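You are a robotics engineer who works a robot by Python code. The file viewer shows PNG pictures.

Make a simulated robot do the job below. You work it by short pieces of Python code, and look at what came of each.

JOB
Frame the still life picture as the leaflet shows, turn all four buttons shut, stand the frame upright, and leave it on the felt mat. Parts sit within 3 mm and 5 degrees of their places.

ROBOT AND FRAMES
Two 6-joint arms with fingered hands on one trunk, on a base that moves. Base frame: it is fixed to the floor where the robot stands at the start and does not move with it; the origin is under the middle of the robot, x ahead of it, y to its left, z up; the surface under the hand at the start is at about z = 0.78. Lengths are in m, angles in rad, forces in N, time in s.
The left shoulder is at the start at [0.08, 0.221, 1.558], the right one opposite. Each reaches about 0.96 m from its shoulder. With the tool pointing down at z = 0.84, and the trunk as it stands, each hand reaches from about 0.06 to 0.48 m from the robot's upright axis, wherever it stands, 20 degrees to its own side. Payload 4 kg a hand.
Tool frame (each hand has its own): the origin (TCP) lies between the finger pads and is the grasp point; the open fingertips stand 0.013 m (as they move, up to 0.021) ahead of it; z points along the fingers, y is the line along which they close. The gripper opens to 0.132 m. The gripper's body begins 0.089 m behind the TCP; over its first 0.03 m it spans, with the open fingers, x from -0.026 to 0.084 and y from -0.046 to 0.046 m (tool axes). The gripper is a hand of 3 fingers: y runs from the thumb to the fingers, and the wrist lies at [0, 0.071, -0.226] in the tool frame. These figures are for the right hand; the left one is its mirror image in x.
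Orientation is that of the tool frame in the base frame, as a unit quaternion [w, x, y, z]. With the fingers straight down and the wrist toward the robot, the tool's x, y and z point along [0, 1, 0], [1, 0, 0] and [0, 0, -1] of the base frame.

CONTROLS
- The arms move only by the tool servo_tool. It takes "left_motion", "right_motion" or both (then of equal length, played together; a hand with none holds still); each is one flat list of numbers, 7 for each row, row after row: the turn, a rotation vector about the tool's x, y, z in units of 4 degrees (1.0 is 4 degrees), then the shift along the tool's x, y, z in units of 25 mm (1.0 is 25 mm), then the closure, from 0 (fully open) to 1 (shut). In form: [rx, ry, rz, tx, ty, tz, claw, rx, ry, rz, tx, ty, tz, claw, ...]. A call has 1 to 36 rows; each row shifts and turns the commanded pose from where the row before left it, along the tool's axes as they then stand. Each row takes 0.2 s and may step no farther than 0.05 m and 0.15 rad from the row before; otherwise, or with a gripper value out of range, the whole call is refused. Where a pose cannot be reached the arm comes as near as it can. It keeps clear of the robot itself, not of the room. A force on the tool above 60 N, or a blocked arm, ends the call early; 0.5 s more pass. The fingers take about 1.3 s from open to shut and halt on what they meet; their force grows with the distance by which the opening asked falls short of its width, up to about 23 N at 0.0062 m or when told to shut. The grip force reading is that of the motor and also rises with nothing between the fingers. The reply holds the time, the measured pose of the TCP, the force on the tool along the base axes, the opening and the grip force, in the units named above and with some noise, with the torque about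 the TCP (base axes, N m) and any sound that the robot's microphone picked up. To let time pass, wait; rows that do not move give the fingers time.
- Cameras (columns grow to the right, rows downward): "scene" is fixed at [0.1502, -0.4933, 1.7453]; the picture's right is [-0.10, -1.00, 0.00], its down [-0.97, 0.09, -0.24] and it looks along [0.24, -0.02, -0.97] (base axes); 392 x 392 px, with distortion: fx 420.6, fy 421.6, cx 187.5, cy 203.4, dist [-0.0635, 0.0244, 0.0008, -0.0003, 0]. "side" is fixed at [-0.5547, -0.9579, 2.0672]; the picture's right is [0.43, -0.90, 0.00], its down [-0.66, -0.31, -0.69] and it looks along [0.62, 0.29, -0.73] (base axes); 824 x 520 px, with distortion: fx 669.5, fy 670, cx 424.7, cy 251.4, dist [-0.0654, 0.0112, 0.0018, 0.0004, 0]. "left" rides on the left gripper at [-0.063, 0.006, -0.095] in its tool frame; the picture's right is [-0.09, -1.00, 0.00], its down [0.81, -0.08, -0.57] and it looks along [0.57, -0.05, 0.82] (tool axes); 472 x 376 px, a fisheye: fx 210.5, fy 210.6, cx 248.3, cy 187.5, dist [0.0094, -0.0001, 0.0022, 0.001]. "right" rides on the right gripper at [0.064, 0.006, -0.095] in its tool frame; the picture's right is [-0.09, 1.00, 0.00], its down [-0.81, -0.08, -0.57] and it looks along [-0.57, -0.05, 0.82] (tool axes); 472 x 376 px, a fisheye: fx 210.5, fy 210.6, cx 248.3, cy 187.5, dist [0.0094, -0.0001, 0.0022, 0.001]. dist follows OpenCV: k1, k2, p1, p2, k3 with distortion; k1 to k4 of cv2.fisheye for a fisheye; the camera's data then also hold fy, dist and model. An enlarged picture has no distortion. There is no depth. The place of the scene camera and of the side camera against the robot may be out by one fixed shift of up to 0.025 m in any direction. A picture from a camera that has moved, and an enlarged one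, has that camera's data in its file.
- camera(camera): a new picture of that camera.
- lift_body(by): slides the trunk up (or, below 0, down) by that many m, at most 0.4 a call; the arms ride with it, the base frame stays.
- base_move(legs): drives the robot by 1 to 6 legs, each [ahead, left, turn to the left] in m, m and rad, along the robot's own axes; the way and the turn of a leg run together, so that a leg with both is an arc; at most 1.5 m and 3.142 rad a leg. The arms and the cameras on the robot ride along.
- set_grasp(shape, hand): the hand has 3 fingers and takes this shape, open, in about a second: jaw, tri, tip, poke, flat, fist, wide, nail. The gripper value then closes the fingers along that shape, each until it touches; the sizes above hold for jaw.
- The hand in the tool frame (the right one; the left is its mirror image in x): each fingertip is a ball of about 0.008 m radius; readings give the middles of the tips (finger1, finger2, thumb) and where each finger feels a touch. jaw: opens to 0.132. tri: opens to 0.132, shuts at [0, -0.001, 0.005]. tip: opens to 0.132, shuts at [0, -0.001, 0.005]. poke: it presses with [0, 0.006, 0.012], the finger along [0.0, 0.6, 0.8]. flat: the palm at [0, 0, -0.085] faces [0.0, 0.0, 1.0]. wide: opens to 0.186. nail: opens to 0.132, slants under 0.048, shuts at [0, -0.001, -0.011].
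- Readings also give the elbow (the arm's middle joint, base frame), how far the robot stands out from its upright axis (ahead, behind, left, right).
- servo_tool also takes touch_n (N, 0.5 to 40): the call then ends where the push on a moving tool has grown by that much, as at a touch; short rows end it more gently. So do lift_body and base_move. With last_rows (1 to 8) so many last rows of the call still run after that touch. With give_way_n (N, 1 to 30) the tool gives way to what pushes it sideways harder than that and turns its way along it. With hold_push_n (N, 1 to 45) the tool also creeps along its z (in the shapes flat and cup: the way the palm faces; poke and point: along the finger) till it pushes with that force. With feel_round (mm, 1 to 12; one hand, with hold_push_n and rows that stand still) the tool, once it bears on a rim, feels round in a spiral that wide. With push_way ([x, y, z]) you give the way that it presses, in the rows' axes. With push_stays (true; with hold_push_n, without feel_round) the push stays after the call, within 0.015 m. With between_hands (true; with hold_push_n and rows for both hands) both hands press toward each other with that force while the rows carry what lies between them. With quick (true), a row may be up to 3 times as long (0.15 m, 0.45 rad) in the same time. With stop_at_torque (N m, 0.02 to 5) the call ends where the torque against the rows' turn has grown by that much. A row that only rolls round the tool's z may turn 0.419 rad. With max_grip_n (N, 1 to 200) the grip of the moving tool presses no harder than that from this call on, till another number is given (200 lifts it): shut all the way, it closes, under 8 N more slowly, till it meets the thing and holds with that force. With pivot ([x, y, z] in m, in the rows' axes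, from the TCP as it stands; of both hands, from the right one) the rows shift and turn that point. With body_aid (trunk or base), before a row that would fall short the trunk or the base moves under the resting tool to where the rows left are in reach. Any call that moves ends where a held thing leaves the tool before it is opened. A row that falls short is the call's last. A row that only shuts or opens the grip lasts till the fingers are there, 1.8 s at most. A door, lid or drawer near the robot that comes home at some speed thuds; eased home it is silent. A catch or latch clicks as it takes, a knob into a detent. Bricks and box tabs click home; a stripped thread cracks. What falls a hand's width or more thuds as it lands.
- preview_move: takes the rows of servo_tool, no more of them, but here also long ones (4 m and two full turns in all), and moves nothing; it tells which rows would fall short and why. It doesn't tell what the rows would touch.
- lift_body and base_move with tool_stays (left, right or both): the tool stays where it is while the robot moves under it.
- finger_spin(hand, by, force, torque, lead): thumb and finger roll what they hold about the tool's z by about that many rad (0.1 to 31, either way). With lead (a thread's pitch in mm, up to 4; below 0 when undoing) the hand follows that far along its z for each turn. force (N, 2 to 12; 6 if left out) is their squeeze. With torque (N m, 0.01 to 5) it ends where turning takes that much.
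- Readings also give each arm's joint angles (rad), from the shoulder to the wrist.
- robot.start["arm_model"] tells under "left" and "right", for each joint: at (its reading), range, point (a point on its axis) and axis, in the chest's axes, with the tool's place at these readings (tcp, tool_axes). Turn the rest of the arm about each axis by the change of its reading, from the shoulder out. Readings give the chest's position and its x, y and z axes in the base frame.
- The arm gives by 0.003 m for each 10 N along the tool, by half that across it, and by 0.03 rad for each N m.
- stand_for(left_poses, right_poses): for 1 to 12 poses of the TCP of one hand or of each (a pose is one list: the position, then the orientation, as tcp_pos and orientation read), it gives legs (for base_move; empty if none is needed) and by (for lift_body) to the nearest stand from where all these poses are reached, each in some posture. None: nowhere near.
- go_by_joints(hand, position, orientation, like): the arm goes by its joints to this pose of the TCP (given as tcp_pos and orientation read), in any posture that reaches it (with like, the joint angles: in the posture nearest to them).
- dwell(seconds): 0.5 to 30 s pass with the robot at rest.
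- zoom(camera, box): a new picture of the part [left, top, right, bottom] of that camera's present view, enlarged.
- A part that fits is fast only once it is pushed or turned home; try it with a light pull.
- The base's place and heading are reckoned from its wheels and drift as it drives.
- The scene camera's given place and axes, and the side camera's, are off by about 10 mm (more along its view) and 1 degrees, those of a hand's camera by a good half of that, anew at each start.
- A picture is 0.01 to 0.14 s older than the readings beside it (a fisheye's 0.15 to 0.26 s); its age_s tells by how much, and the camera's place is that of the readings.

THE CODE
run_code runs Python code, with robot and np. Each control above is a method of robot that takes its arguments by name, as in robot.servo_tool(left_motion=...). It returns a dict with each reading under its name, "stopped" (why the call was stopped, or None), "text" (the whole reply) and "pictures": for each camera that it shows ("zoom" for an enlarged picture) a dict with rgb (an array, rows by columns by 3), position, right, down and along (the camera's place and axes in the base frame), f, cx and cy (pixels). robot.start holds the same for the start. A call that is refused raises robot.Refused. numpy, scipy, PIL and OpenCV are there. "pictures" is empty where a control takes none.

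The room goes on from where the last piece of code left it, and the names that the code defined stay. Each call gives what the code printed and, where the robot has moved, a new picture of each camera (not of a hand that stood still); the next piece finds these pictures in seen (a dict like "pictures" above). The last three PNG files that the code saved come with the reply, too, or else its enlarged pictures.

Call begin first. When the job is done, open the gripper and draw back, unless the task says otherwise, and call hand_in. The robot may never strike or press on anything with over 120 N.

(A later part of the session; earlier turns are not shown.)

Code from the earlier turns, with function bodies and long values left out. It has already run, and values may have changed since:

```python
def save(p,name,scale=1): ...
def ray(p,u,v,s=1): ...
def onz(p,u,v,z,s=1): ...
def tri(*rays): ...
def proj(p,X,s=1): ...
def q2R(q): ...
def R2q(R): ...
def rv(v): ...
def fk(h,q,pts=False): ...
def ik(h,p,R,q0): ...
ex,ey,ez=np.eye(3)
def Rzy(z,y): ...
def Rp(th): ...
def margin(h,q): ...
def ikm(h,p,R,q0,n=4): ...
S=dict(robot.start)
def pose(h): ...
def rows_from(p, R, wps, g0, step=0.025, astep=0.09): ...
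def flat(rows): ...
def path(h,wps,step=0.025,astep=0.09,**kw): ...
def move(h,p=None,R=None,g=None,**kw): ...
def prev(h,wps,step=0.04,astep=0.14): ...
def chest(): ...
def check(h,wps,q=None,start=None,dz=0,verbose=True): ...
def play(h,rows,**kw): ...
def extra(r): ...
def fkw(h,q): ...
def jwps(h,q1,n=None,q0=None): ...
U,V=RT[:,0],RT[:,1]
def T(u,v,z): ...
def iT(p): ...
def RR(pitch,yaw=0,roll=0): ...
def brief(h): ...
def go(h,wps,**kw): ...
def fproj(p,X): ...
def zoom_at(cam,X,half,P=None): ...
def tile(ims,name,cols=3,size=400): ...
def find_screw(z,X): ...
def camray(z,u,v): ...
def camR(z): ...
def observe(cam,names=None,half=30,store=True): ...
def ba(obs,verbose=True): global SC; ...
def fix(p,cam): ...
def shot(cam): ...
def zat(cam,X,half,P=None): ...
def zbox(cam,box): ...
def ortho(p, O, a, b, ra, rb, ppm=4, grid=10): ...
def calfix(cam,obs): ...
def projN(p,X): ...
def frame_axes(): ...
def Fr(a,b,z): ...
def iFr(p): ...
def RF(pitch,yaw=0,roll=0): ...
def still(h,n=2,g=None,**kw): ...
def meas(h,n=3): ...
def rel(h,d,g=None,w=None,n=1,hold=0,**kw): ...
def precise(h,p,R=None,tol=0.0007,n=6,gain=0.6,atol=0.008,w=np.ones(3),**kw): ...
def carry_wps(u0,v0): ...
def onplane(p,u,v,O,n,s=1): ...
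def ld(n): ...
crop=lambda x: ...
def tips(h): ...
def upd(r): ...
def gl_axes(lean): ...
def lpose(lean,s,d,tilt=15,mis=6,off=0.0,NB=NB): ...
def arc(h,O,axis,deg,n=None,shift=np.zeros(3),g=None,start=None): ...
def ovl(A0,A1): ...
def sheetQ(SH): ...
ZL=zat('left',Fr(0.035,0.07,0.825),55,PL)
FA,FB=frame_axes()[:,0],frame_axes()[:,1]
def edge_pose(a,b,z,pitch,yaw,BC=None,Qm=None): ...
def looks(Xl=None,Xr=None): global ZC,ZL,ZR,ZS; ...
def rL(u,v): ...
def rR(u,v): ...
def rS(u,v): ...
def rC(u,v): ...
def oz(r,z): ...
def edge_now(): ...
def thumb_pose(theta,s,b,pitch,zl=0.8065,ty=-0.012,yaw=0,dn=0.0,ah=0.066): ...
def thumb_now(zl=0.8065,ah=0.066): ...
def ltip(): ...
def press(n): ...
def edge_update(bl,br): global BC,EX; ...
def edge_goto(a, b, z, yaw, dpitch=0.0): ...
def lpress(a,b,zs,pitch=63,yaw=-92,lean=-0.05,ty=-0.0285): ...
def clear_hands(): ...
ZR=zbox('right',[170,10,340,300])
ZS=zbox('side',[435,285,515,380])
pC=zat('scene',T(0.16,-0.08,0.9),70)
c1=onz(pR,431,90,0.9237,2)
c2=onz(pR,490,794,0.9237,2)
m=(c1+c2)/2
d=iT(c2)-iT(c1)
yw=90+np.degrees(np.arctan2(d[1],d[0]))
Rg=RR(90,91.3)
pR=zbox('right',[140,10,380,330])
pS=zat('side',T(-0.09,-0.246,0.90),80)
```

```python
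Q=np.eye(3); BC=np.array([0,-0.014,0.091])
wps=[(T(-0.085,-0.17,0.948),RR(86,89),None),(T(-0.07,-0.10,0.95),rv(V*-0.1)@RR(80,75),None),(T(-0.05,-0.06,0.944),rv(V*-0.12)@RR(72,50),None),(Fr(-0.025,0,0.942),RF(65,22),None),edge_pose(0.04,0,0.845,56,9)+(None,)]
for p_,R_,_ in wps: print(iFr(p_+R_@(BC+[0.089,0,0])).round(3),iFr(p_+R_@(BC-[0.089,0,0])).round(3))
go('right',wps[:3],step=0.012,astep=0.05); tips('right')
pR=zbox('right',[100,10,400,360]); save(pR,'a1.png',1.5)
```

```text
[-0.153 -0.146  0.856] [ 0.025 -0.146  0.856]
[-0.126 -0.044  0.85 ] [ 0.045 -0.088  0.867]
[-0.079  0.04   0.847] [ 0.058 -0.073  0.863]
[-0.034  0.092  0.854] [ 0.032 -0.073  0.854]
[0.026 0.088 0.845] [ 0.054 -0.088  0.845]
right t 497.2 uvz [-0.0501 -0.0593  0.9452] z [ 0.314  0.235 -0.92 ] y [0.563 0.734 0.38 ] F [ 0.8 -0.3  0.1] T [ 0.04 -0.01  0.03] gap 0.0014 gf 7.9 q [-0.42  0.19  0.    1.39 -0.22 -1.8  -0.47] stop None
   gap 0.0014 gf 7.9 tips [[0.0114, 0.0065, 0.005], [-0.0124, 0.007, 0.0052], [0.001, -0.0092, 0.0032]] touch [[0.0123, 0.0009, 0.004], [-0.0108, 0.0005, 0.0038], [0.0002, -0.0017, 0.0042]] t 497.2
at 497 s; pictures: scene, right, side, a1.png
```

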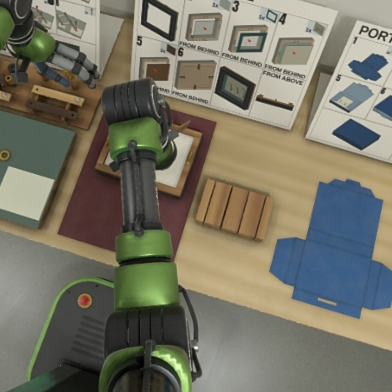

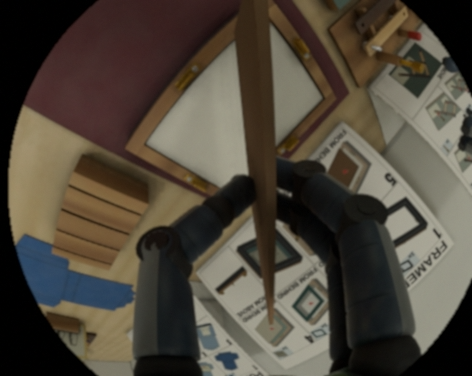

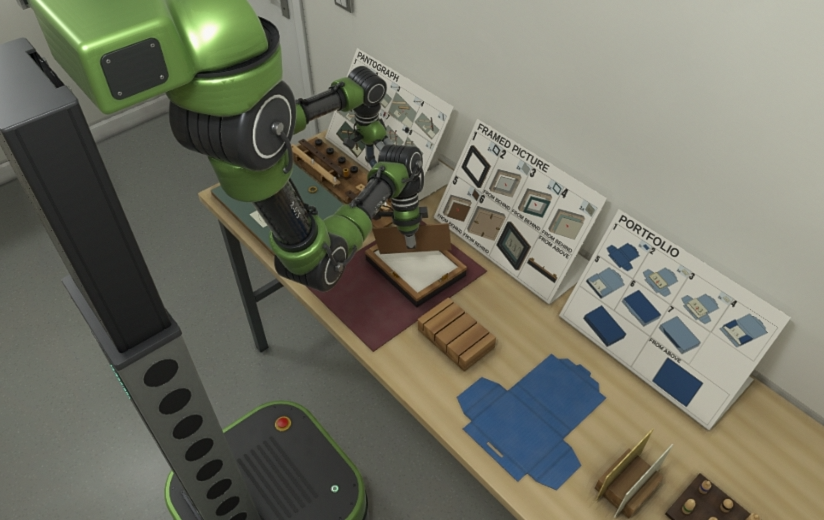

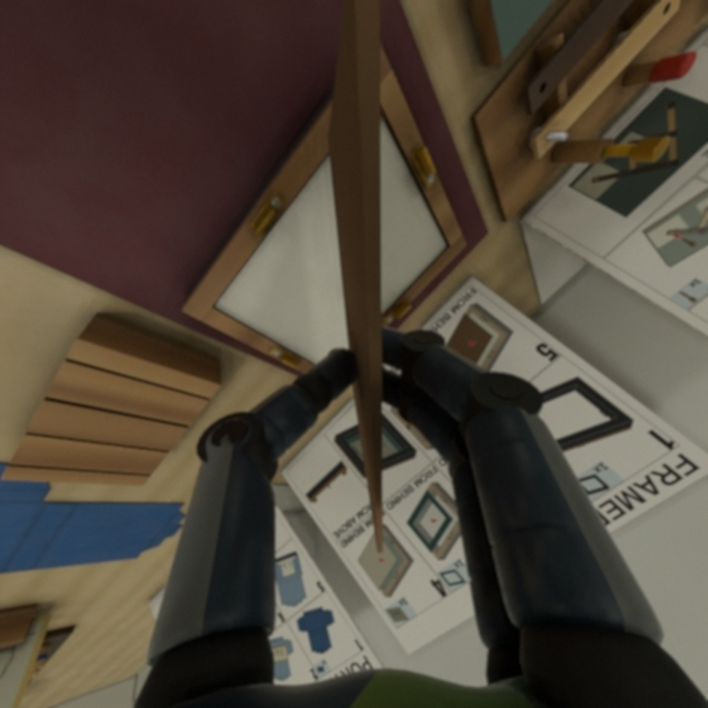

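```python
go('right',wps[3:],step=0.012,astep=0.05); tips('right')
r=upd(robot.lift_body(by=-0.045,tool_stays='both')); brief('right')
go('left',[(Fr(0.045,0.158,0.917),RF(55,-88),0.45)])
looks(Fr(0.025,0.085,0.835),Fr(0.05,-0.085,0.835))
```

```text
right t 501.0 uvz [-0.0181 -0.0406  0.9295] z [ 0.555  0.08  -0.828] y [0.82  0.118 0.561] F [-0.3  0.7 -0.7] T [-0.05 -0.01 -0.02] gap 0.0009 gf 8.1 q [-0.44  0.2   0.    1.31  0.03 -1.6   0.3 ] stop None
   gap 0.0009 gf 8.1 tips [[0.0114, 0.0065, 0.005], [-0.0115, 0.0062, 0.0049], [0.001, -0.0092, 0.0032]] touch [[0.0118, 0.0011, 0.0041], [-0.0113, -0.0005, 0.0039], [-0.0006, -0.0017, 0.0043]] t 501.0
right t 502.2 uvz [-0.0181 -0.0404  0.9297] z [ 0.554  0.083 -0.828] y [0.82  0.117 0.56 ] F [ 0.   0.7 -0.5] T [ 0.   -0.01  0.  ] gap 0.0009 gf 8.2 q [-0.44  0.18  0.    1.45  0.03 -1.73  0.3 ] stop None
left t 503.4 uvz [0.0275 0.1218 0.9167] z [ 0.012 -0.575 -0.818] y [ 0.015 -0.818  0.575] F [-0.3 -0.  -1. ] T [ 0.02  0.03 -0.02] gap 0.0725 gf 0.0 q [-0.01  0.4   0.    1.1  -0.09 -1.5  -1.54] stop None
at 503 s; pictures: scene, right, left, side, a.png
```

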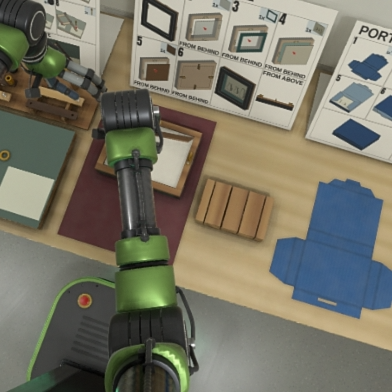

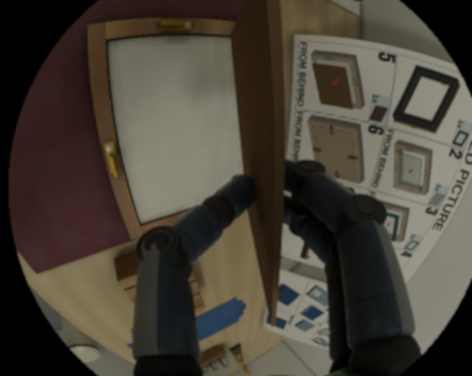

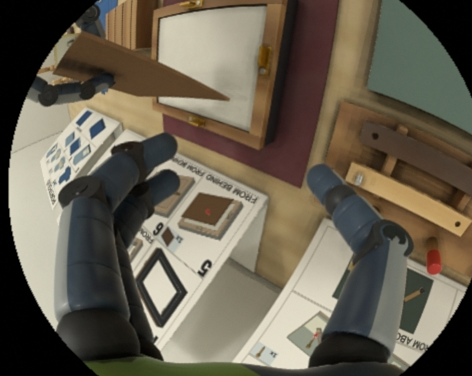

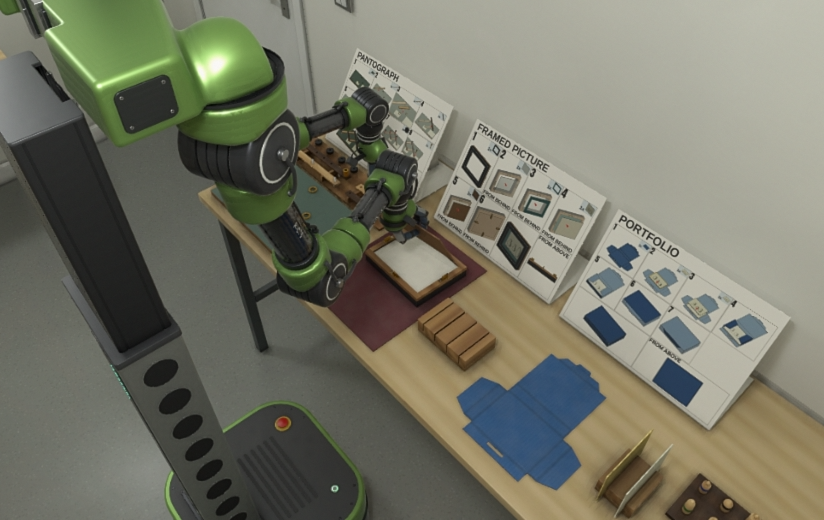

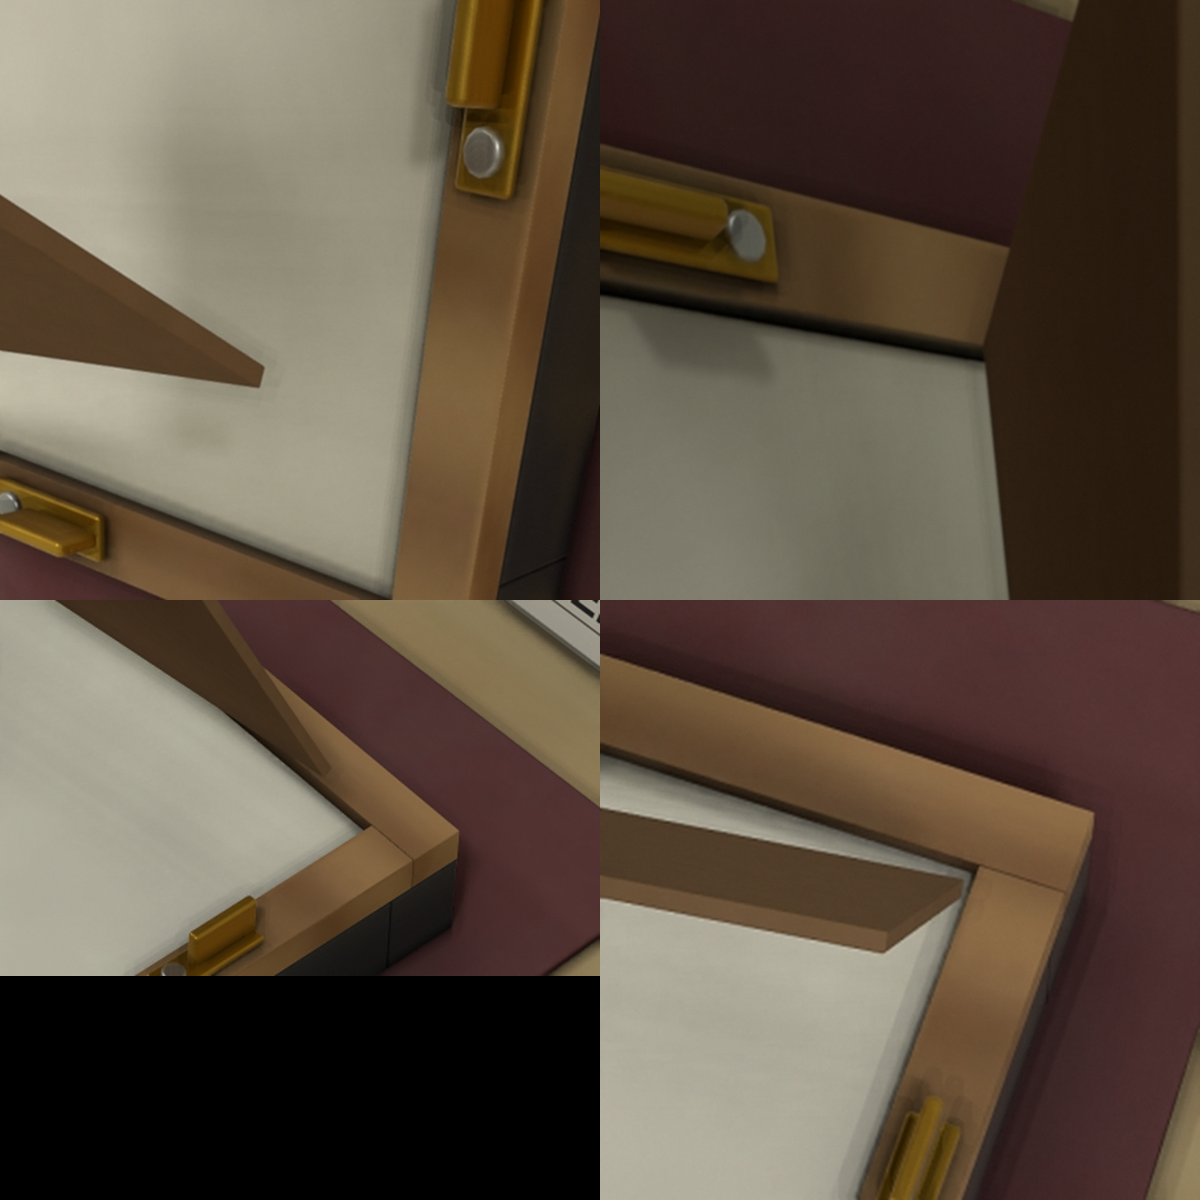

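```python
bl,e1=tri(rL(264,367),rR(984,350)); br,e2=tri(rS(322,774),rC(961,896)); print(e1,e2)
bu,e3=tri(rS(330,769),rC(965,879)); print(iFr(bu),e3,np.linalg.norm(bu-br))
edge_update(bl,br)
p,R=pose('right'); print('TCP',iFr(p)); 
d=iFr((bl+br)/2)-iFr(p); print('slope',np.degrees(np.arctan2(-d[2],np.hypot(d[0],d[1]))))
```

```text
[0.0006, 0.0006] [0.0001, 0.0001]
[ 0.0514 -0.0925  0.8497] [0.0001, 0.0001] 0.00307189993805996
BL [0.028  0.0858 0.8466] BR [ 0.0484 -0.0929  0.8503] len 0.1798 yaw 6.5 BC [-0.0019 -0.0146  0.0878]
TCP [ 0.001  -0.0078  0.9293]
slope 65.18501985460297
at 503 s; pictures: none, as the robot has not moved
```

```python
p1,R1=edge_goto(0.041,0,0.8235,10.5)
go('right',[(p1+ez*0.008,R1,None)],step=0.008,astep=0.04)
precise('right',p1,R1,n=4)
print(iFr(edge_now()))
looks(Fr(0.025,0.085,0.82),Fr(0.055,-0.085,0.82))
```

```text
right t 504.3 uvz [-0.0146 -0.0407  0.9124] z [ 0.538  0.135 -0.832] y [0.817 0.161 0.554] F [ 1.1 -0.4 -1.1] T [ 0.02  0.03 -0.01] gap 0.0009 gf 8.7 q [-0.42  0.19  0.    1.39  0.04 -1.68  0.21] stop None
right t 508.1 uvz [-0.0146 -0.0414  0.9048] z [ 0.548  0.141 -0.825] y [0.809 0.163 0.565] F [ 0.8  0.2 -0.6] T [0.   0.02 0.02] gap 0.0009 gf 8.1 q [-0.42  0.19  0.    1.36  0.04 -1.64  0.2 ] stop None
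[ 0.0411 -0.0003  0.824 ]
at 508 s; pictures: scene, right, side, a.png
```

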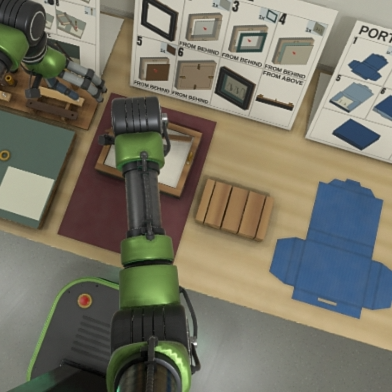

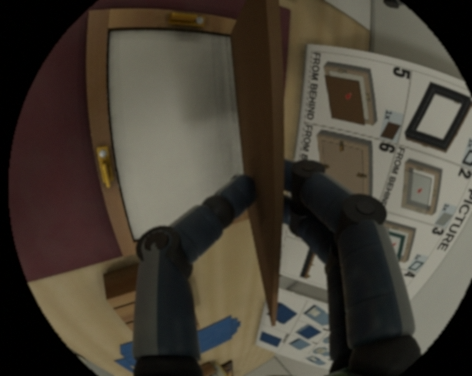

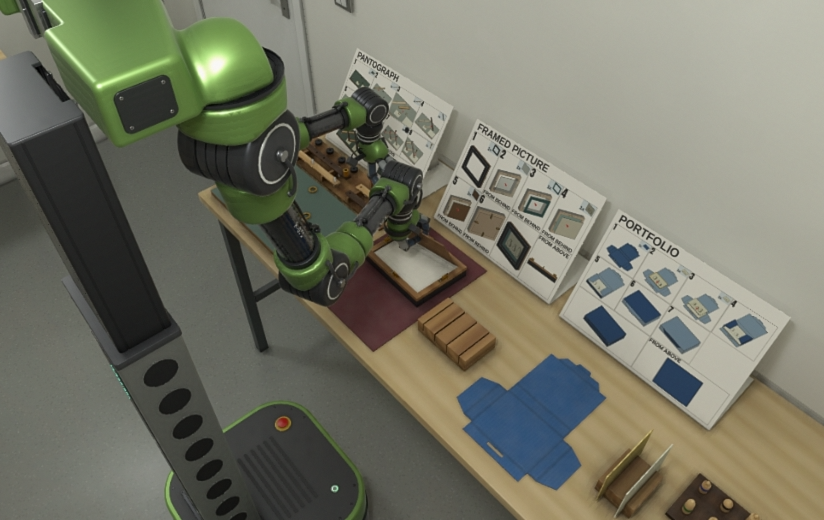

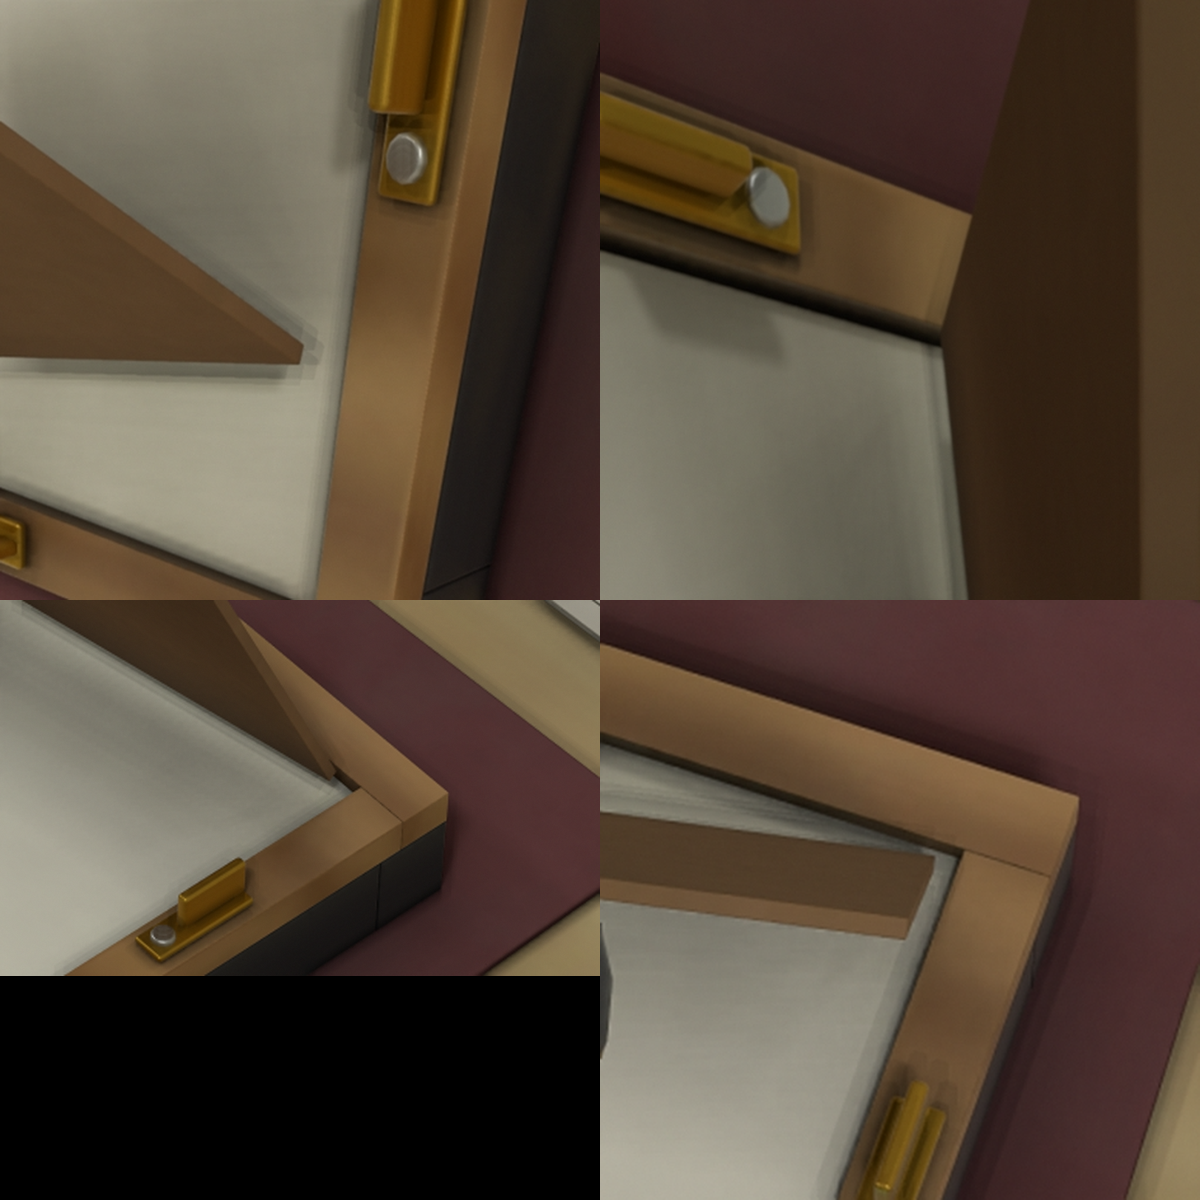

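```python
bl,e1=tri(rL(303,346),rR(941,342)); bu,e3=tri(rS(337,773),rC(934,857)); br,e2=tri(rS(330,779),rC(931,873)); print(e1,e2,e3)
print(iFr(bu))
edge_update(bl,br)
print('rec corner',iFr(tri(rS(358,787),rC(961,850))[0]))
print('L wall from left',iFr(onz(*[ZL],*(np.array([340,420])/ZL['s']),0.8165)))
```

```text
[0.0001, 0.0001] [0.0005, 0.0005] [0.0004, 0.0004]
[ 0.0627 -0.087   0.8228]
BL [0.0262 0.0872 0.8224] BR [ 0.06   -0.0874  0.8229] len 0.1778 yaw 10.9 BC [-0.0022 -0.0138  0.0901]
rec corner [ 0.0671 -0.09    0.8176]
L wall from left [0.0363 0.0915 0.8165]
at 508 s; pictures: none, as the robot has not moved
```

```python
r=rel('right',-ez*0.012-FA*0.001,n=12,touch_n=1.5); brief('right'); still('right',3); print(S.get('right_mean force'),iFr(edge_now()))
looks(Fr(0.025,0.085,0.815),Fr(0.055,-0.085,0.815))
```

```text
NOTE ["stopped in row 12 (right hand): the force on the tool changed by as much as was asked; the commanded pose now lies on the row's line, as far along as the tool got"]
STOPPED stopped in row 12 (right hand): the force on the tool changed by as much as was asked; the commanded pose now lies on the row's line, as far along as the tool got
right t 511.2 uvz [-0.0153 -0.0401  0.893 ] z [ 0.548  0.141 -0.825] y [0.809 0.163 0.565] F [-0.2 -0.4 -0.2] T [-0.03  0.01 -0.03] gap 0.0005 gf 7.6 q [-0.42  0.19  0.    1.32  0.04 -1.61  0.2 ] stop stopped in row 12 (right hand): the force on the tool changed by as much as was asked; the commanded pose now lies on the row's line, as far along as the tool got
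[0.3, 0.27, -0.62] [0.0423 0.0012 0.8108]
at 512 s; pictures: scene, right, side, a.png
```

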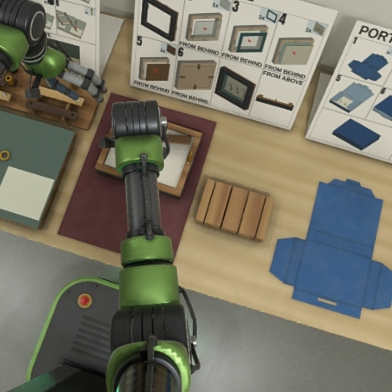

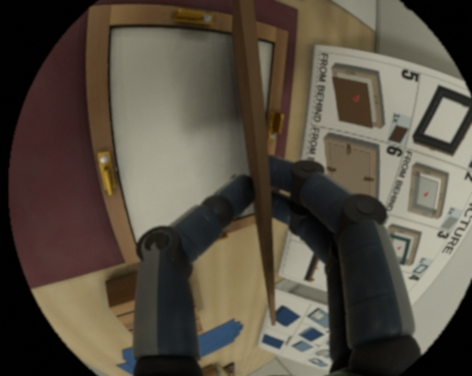

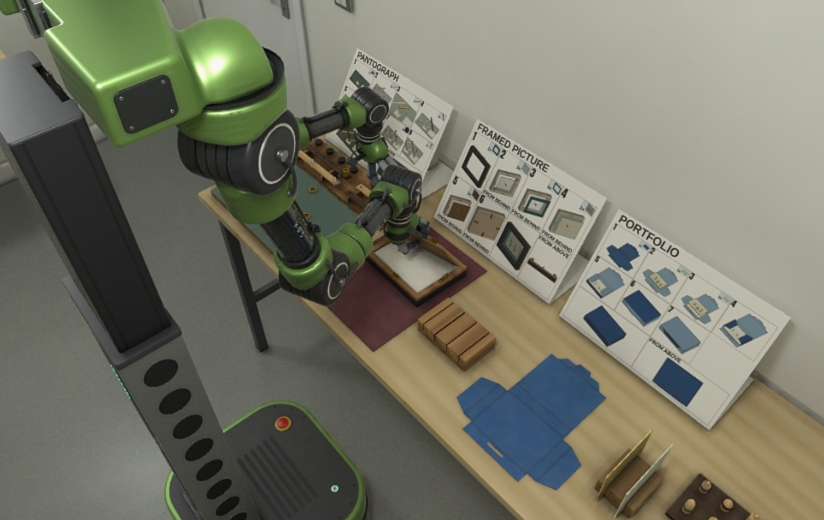

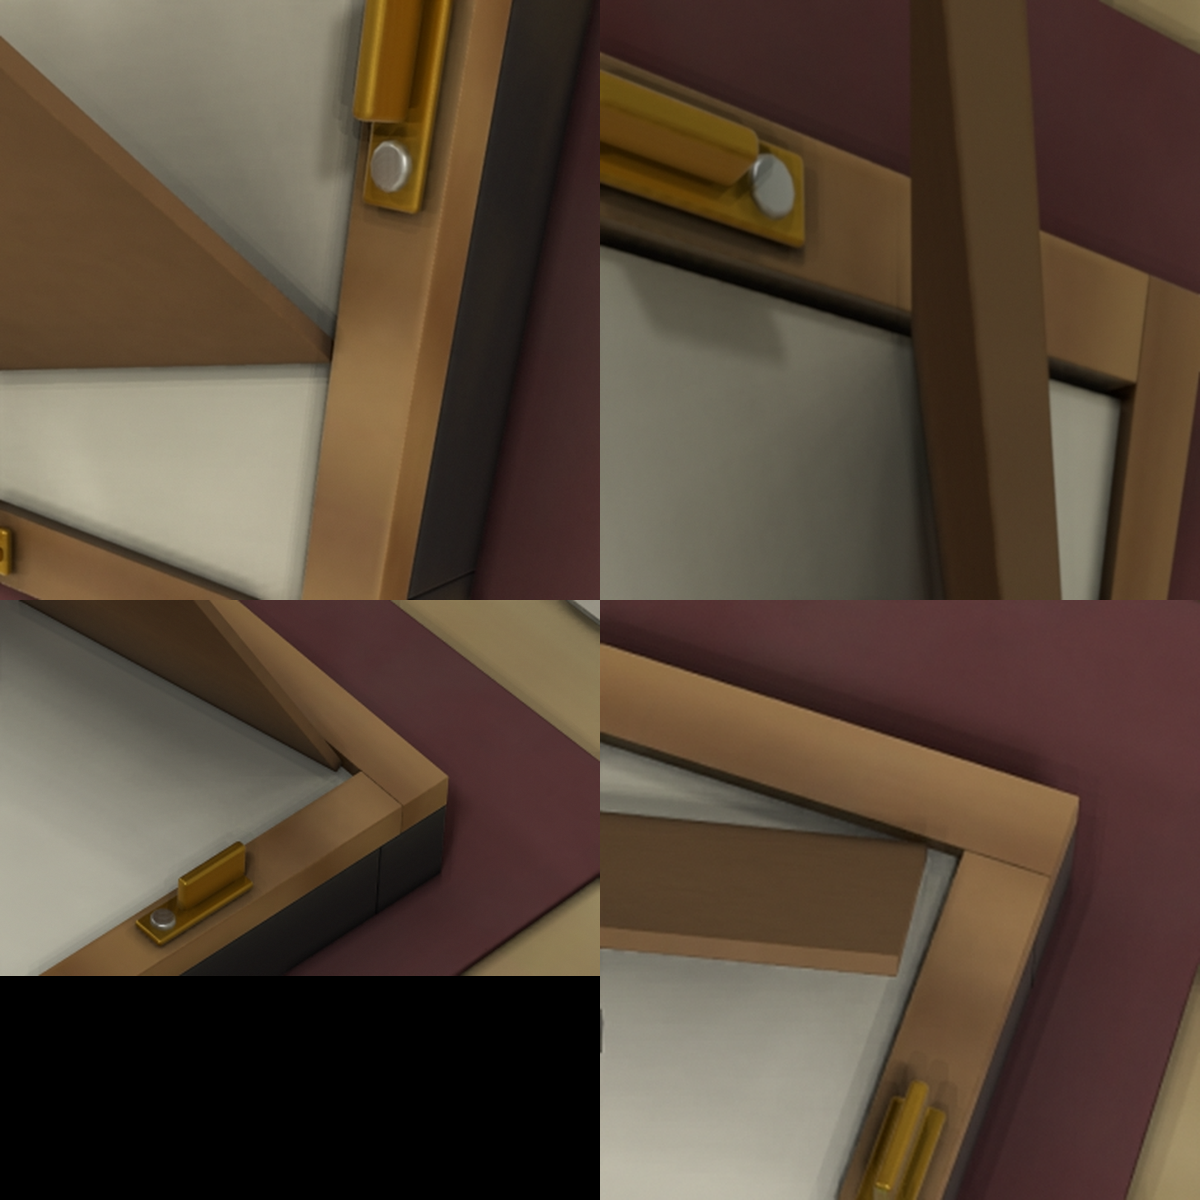

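```python
bu,e3=tri(rS(343,764),rC(927,846)); print('upper R',iFr(bu),e3)
br=onz(ZS,337/ZS['s'],(771-600)/ZS['s'],0.8132); print('under R',iFr(br))
bl=onz(ZR,(912-600)/ZR['s'],340/ZR['s'],0.8132); print('under L',iFr(bl))
for px in [(0,369),(160,366),(328,363)]: print(iFr(onz(ZL,px[0]/ZL['s'],px[1]/ZL['s'],0.8147)))
print(iFr(onz(ZS,22/ZS['s'],(602-600)/ZS['s'],0.8132)))
tips('right')
```

```text
upper R [ 0.0672 -0.0844  0.8151] [0.0005, 0.0005]
under R [ 0.0663 -0.084   0.8132]
under L [0.0252 0.0876 0.8132]
[0.0441 0.0189 0.8147]
[0.0353 0.0565 0.8147]
[0.0277 0.0894 0.8147]
[0.0447 0.0052 0.8132]
   gap 0.0005 gf 8.1 tips [[0.0121, 0.0061, 0.0053], [-0.0115, 0.0062, 0.0049], [0.0005, -0.009, 0.003]] touch [[0.0109, -0.0006, 0.0038], [-0.0124, 0.0006, 0.0049], [0.0001, -0.0025, 0.0032]] t 511.8
at 512 s; pictures: none, as the robot has not moved
```

```python
edge_update(Fr(0.0252,0.0893,0.8132),Fr(0.065,-0.0847,0.8132))
p1,R1=edge_goto(0.054,0.0008,0.8125,6.0); p2,R2=edge_goto(0.0635,0.0,0.812,0.0)
print(iFr(p1),iFr(p2))
r=go('right',[(p1,R1,None),(p2,R2,None)],step=0.002,astep=0.015,touch_n=4)
still('right',3); print(S.get('right_mean force'),iFr(edge_now()))
looks(Fr(0.055,0.085,0.815),Fr(0.055,-0.085,0.815))
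```

```text
BL [0.0252 0.0893 0.8132] BR [ 0.065  -0.0847  0.8132] len 0.1785 yaw 12.9 BC [-0.0016 -0.01    0.0899]
[ 0.0117 -0.0042  0.8923] [ 0.021  -0.0005  0.8918]
right t 515.4 uvz [ 0.0011 -0.0336  0.8923] z [ 0.563  0.013 -0.827] y [ 0.827 -0.019  0.562] F [-0.   0.1  0. ] T [-0.01 -0.03  0.02] gap 0.0006 gf 8.0 q [-0.45  0.26  0.    1.23  0.06 -1.57  0.45] stop None
[-0.02, 0.37, -0.15] [ 0.0627 -0.0006  0.8125]
at 516 s; pictures: scene, right, side, a.png
```

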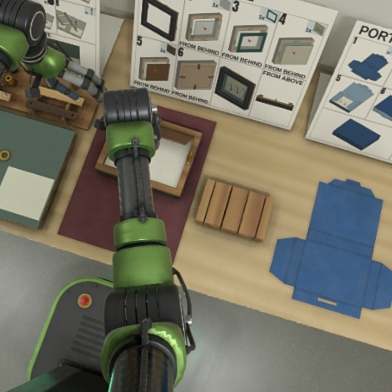

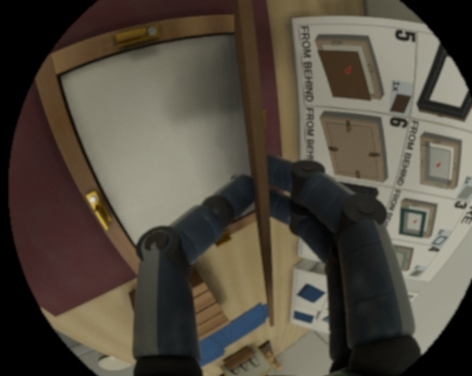

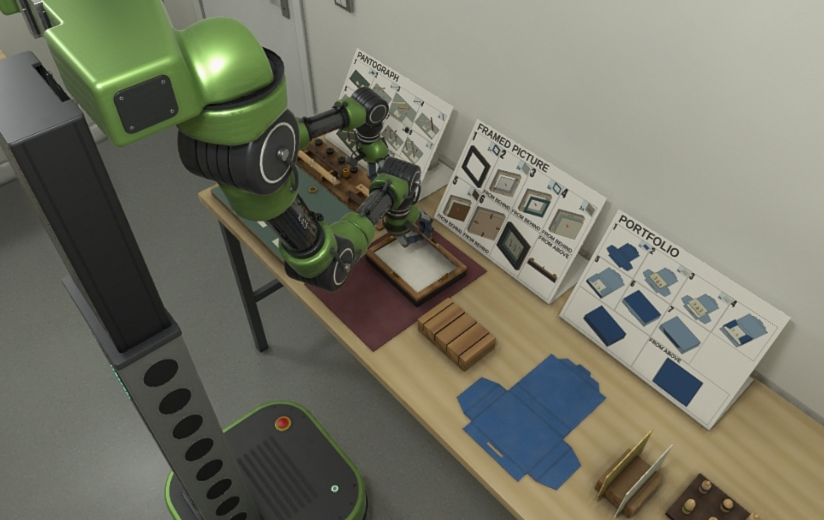

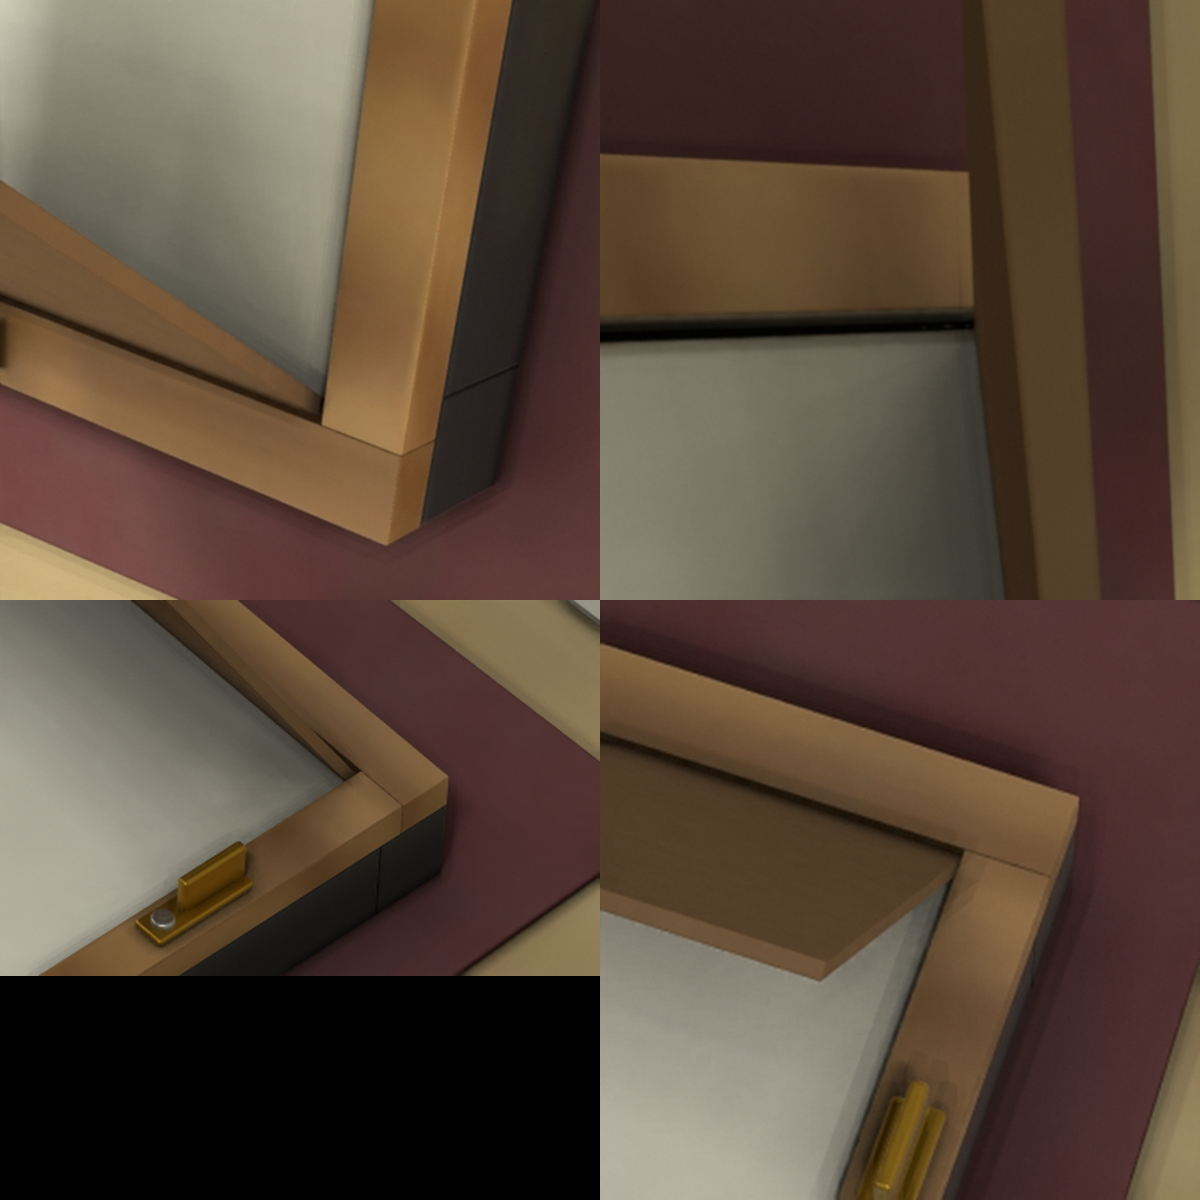

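```python
ZL0=0.8132
rel('right',FA*0.003,n=3)
still('right',3,g=0.915); tips('right'); thumb_now(ZL0,0.0655)
ty=S['right_fingertips'][2][1]; print(ty)
ty=-0.0138
tp=lambda th,s,b,pi: thumb_pose(th,s,b,pi,zl=ZL0,ty=ty,ah=0.0655)+(None,)
go('right',[tp(55,0.105,0.01,53),tp(51,0.125,0.022,52)],step=0.003,astep=0.02); thumb_now(ZL0,0.0655)
looks(Fr(0.055,0.085,0.815),Fr(0.055,-0.085,0.815))
```

```text
gap 0.0085 gf 0.1 tips [[0.0123, 0.0106, 0.0051], [-0.0109, 0.0118, 0.0059], [0.0005, -0.0135, 0.0048]] touch None t 518.4
thumb [ 0.0169 -0.0005  0.8798] theta 59.3 s 0.082
-0.0135
right t 522.5 uvz [-0.0306 -0.0103  0.9193] z [ 0.615 -0.008 -0.789] y [ 0.788 -0.021  0.615] F [ 0.5 -0.2  0.3] T [-0.   -0.02  0.01] gap 0.0085 gf 0.1 q [-0.55  0.17  0.    1.41  0.02 -1.61  0.58] stop None
thumb [-0.0196  0.0226  0.9072] theta 51.4 s 0.1266
at 523 s; pictures: scene, right, side, a.png
```

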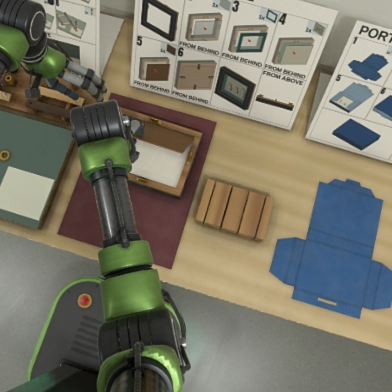

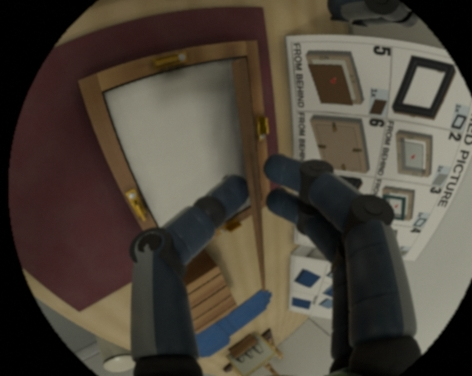

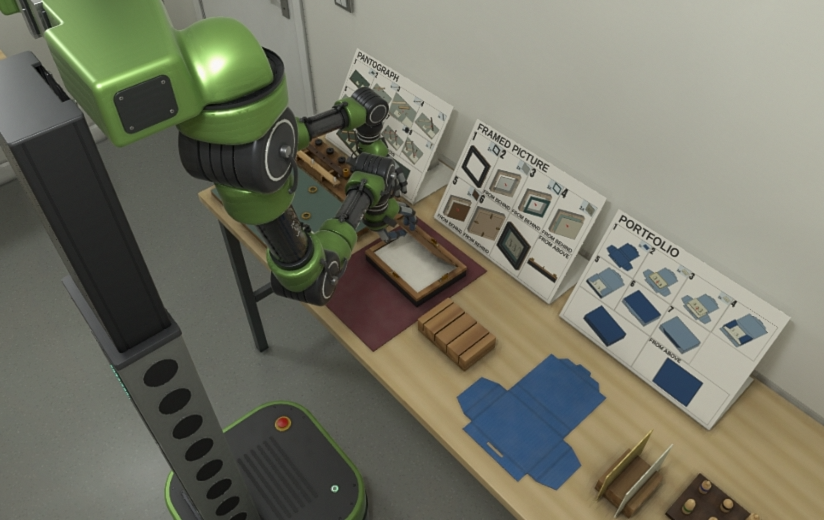

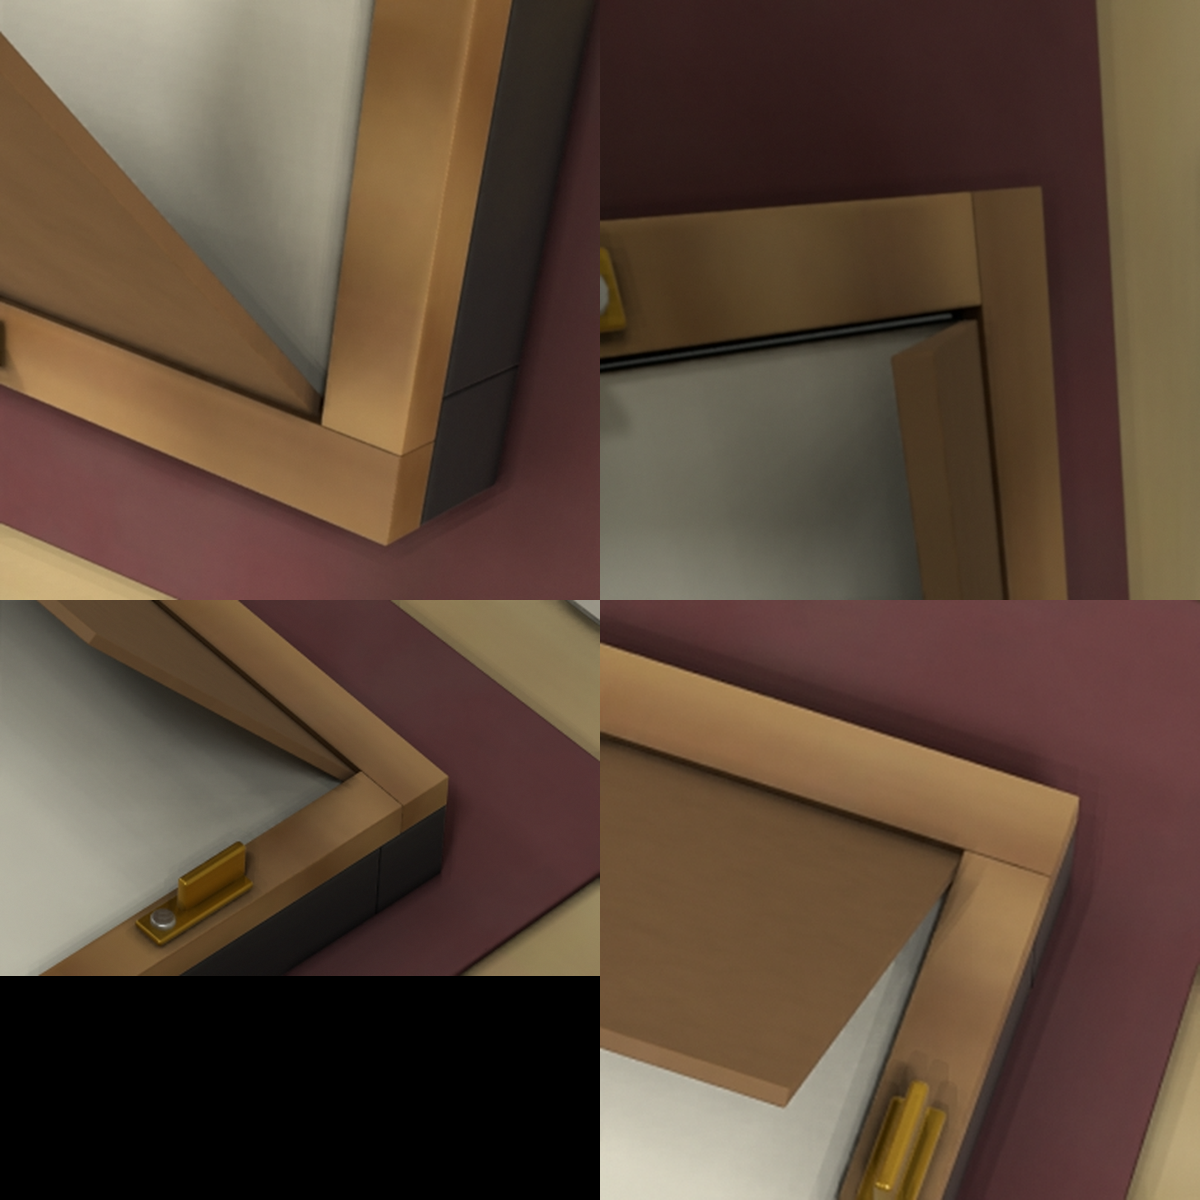

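```python
still('right',3,g=0.885); tips('right'); ty=S['right_fingertips'][2][1]; thumb_now(ZL0,0.0655)
wps=[tp(44,0.1255,0.022,50),tp(37,0.125,0.022,48),tp(30,0.1245,0.022,46),tp(23,0.124,0.022,45),tp(18,0.1235,0.022,44),tp(14,0.123,0.022,44)]
go('right',wps,step=0.003,astep=0.02,touch_n=4); thumb_now(ZL0,0.0655); tips('right')
looks(Fr(0.055,0.085,0.815),Fr(0.055,-0.085,0.815))
pS=zat('side',Fr(0,0,0.815),70); save(pS,'a1.png',1.5)
```

```text
gap 0.0168 gf 0.1 tips [[0.0117, 0.0153, 0.0045], [-0.0118, 0.0159, 0.0049], [0.0005, -0.0181, 0.004]] touch None t 523.5
thumb [-0.0238  0.0227  0.9052] theta 49.4 s 0.128
right t 530.0 uvz [-0.0645 -0.0108  0.8495] z [ 0.722 -0.009 -0.692] y [ 0.692 -0.007  0.722] F [-0.1  0.5 -0.3] T [0.01 0.03 0.  ] gap 0.0168 gf 0.0 q [-0.64  0.07  0.    1.29 -0.07 -1.28  0.67] stop None
thumb [-0.0555  0.0214  0.8337] theta 13.2 s 0.1224
   gap 0.0168 gf 0.0 tips [[0.0117, 0.0153, 0.0045], [-0.0118, 0.0159, 0.0049], [0.0005, -0.0181, 0.004]] touch None t 530.0
at 530 s; pictures: scene, right, side, a.png, a1.png
```

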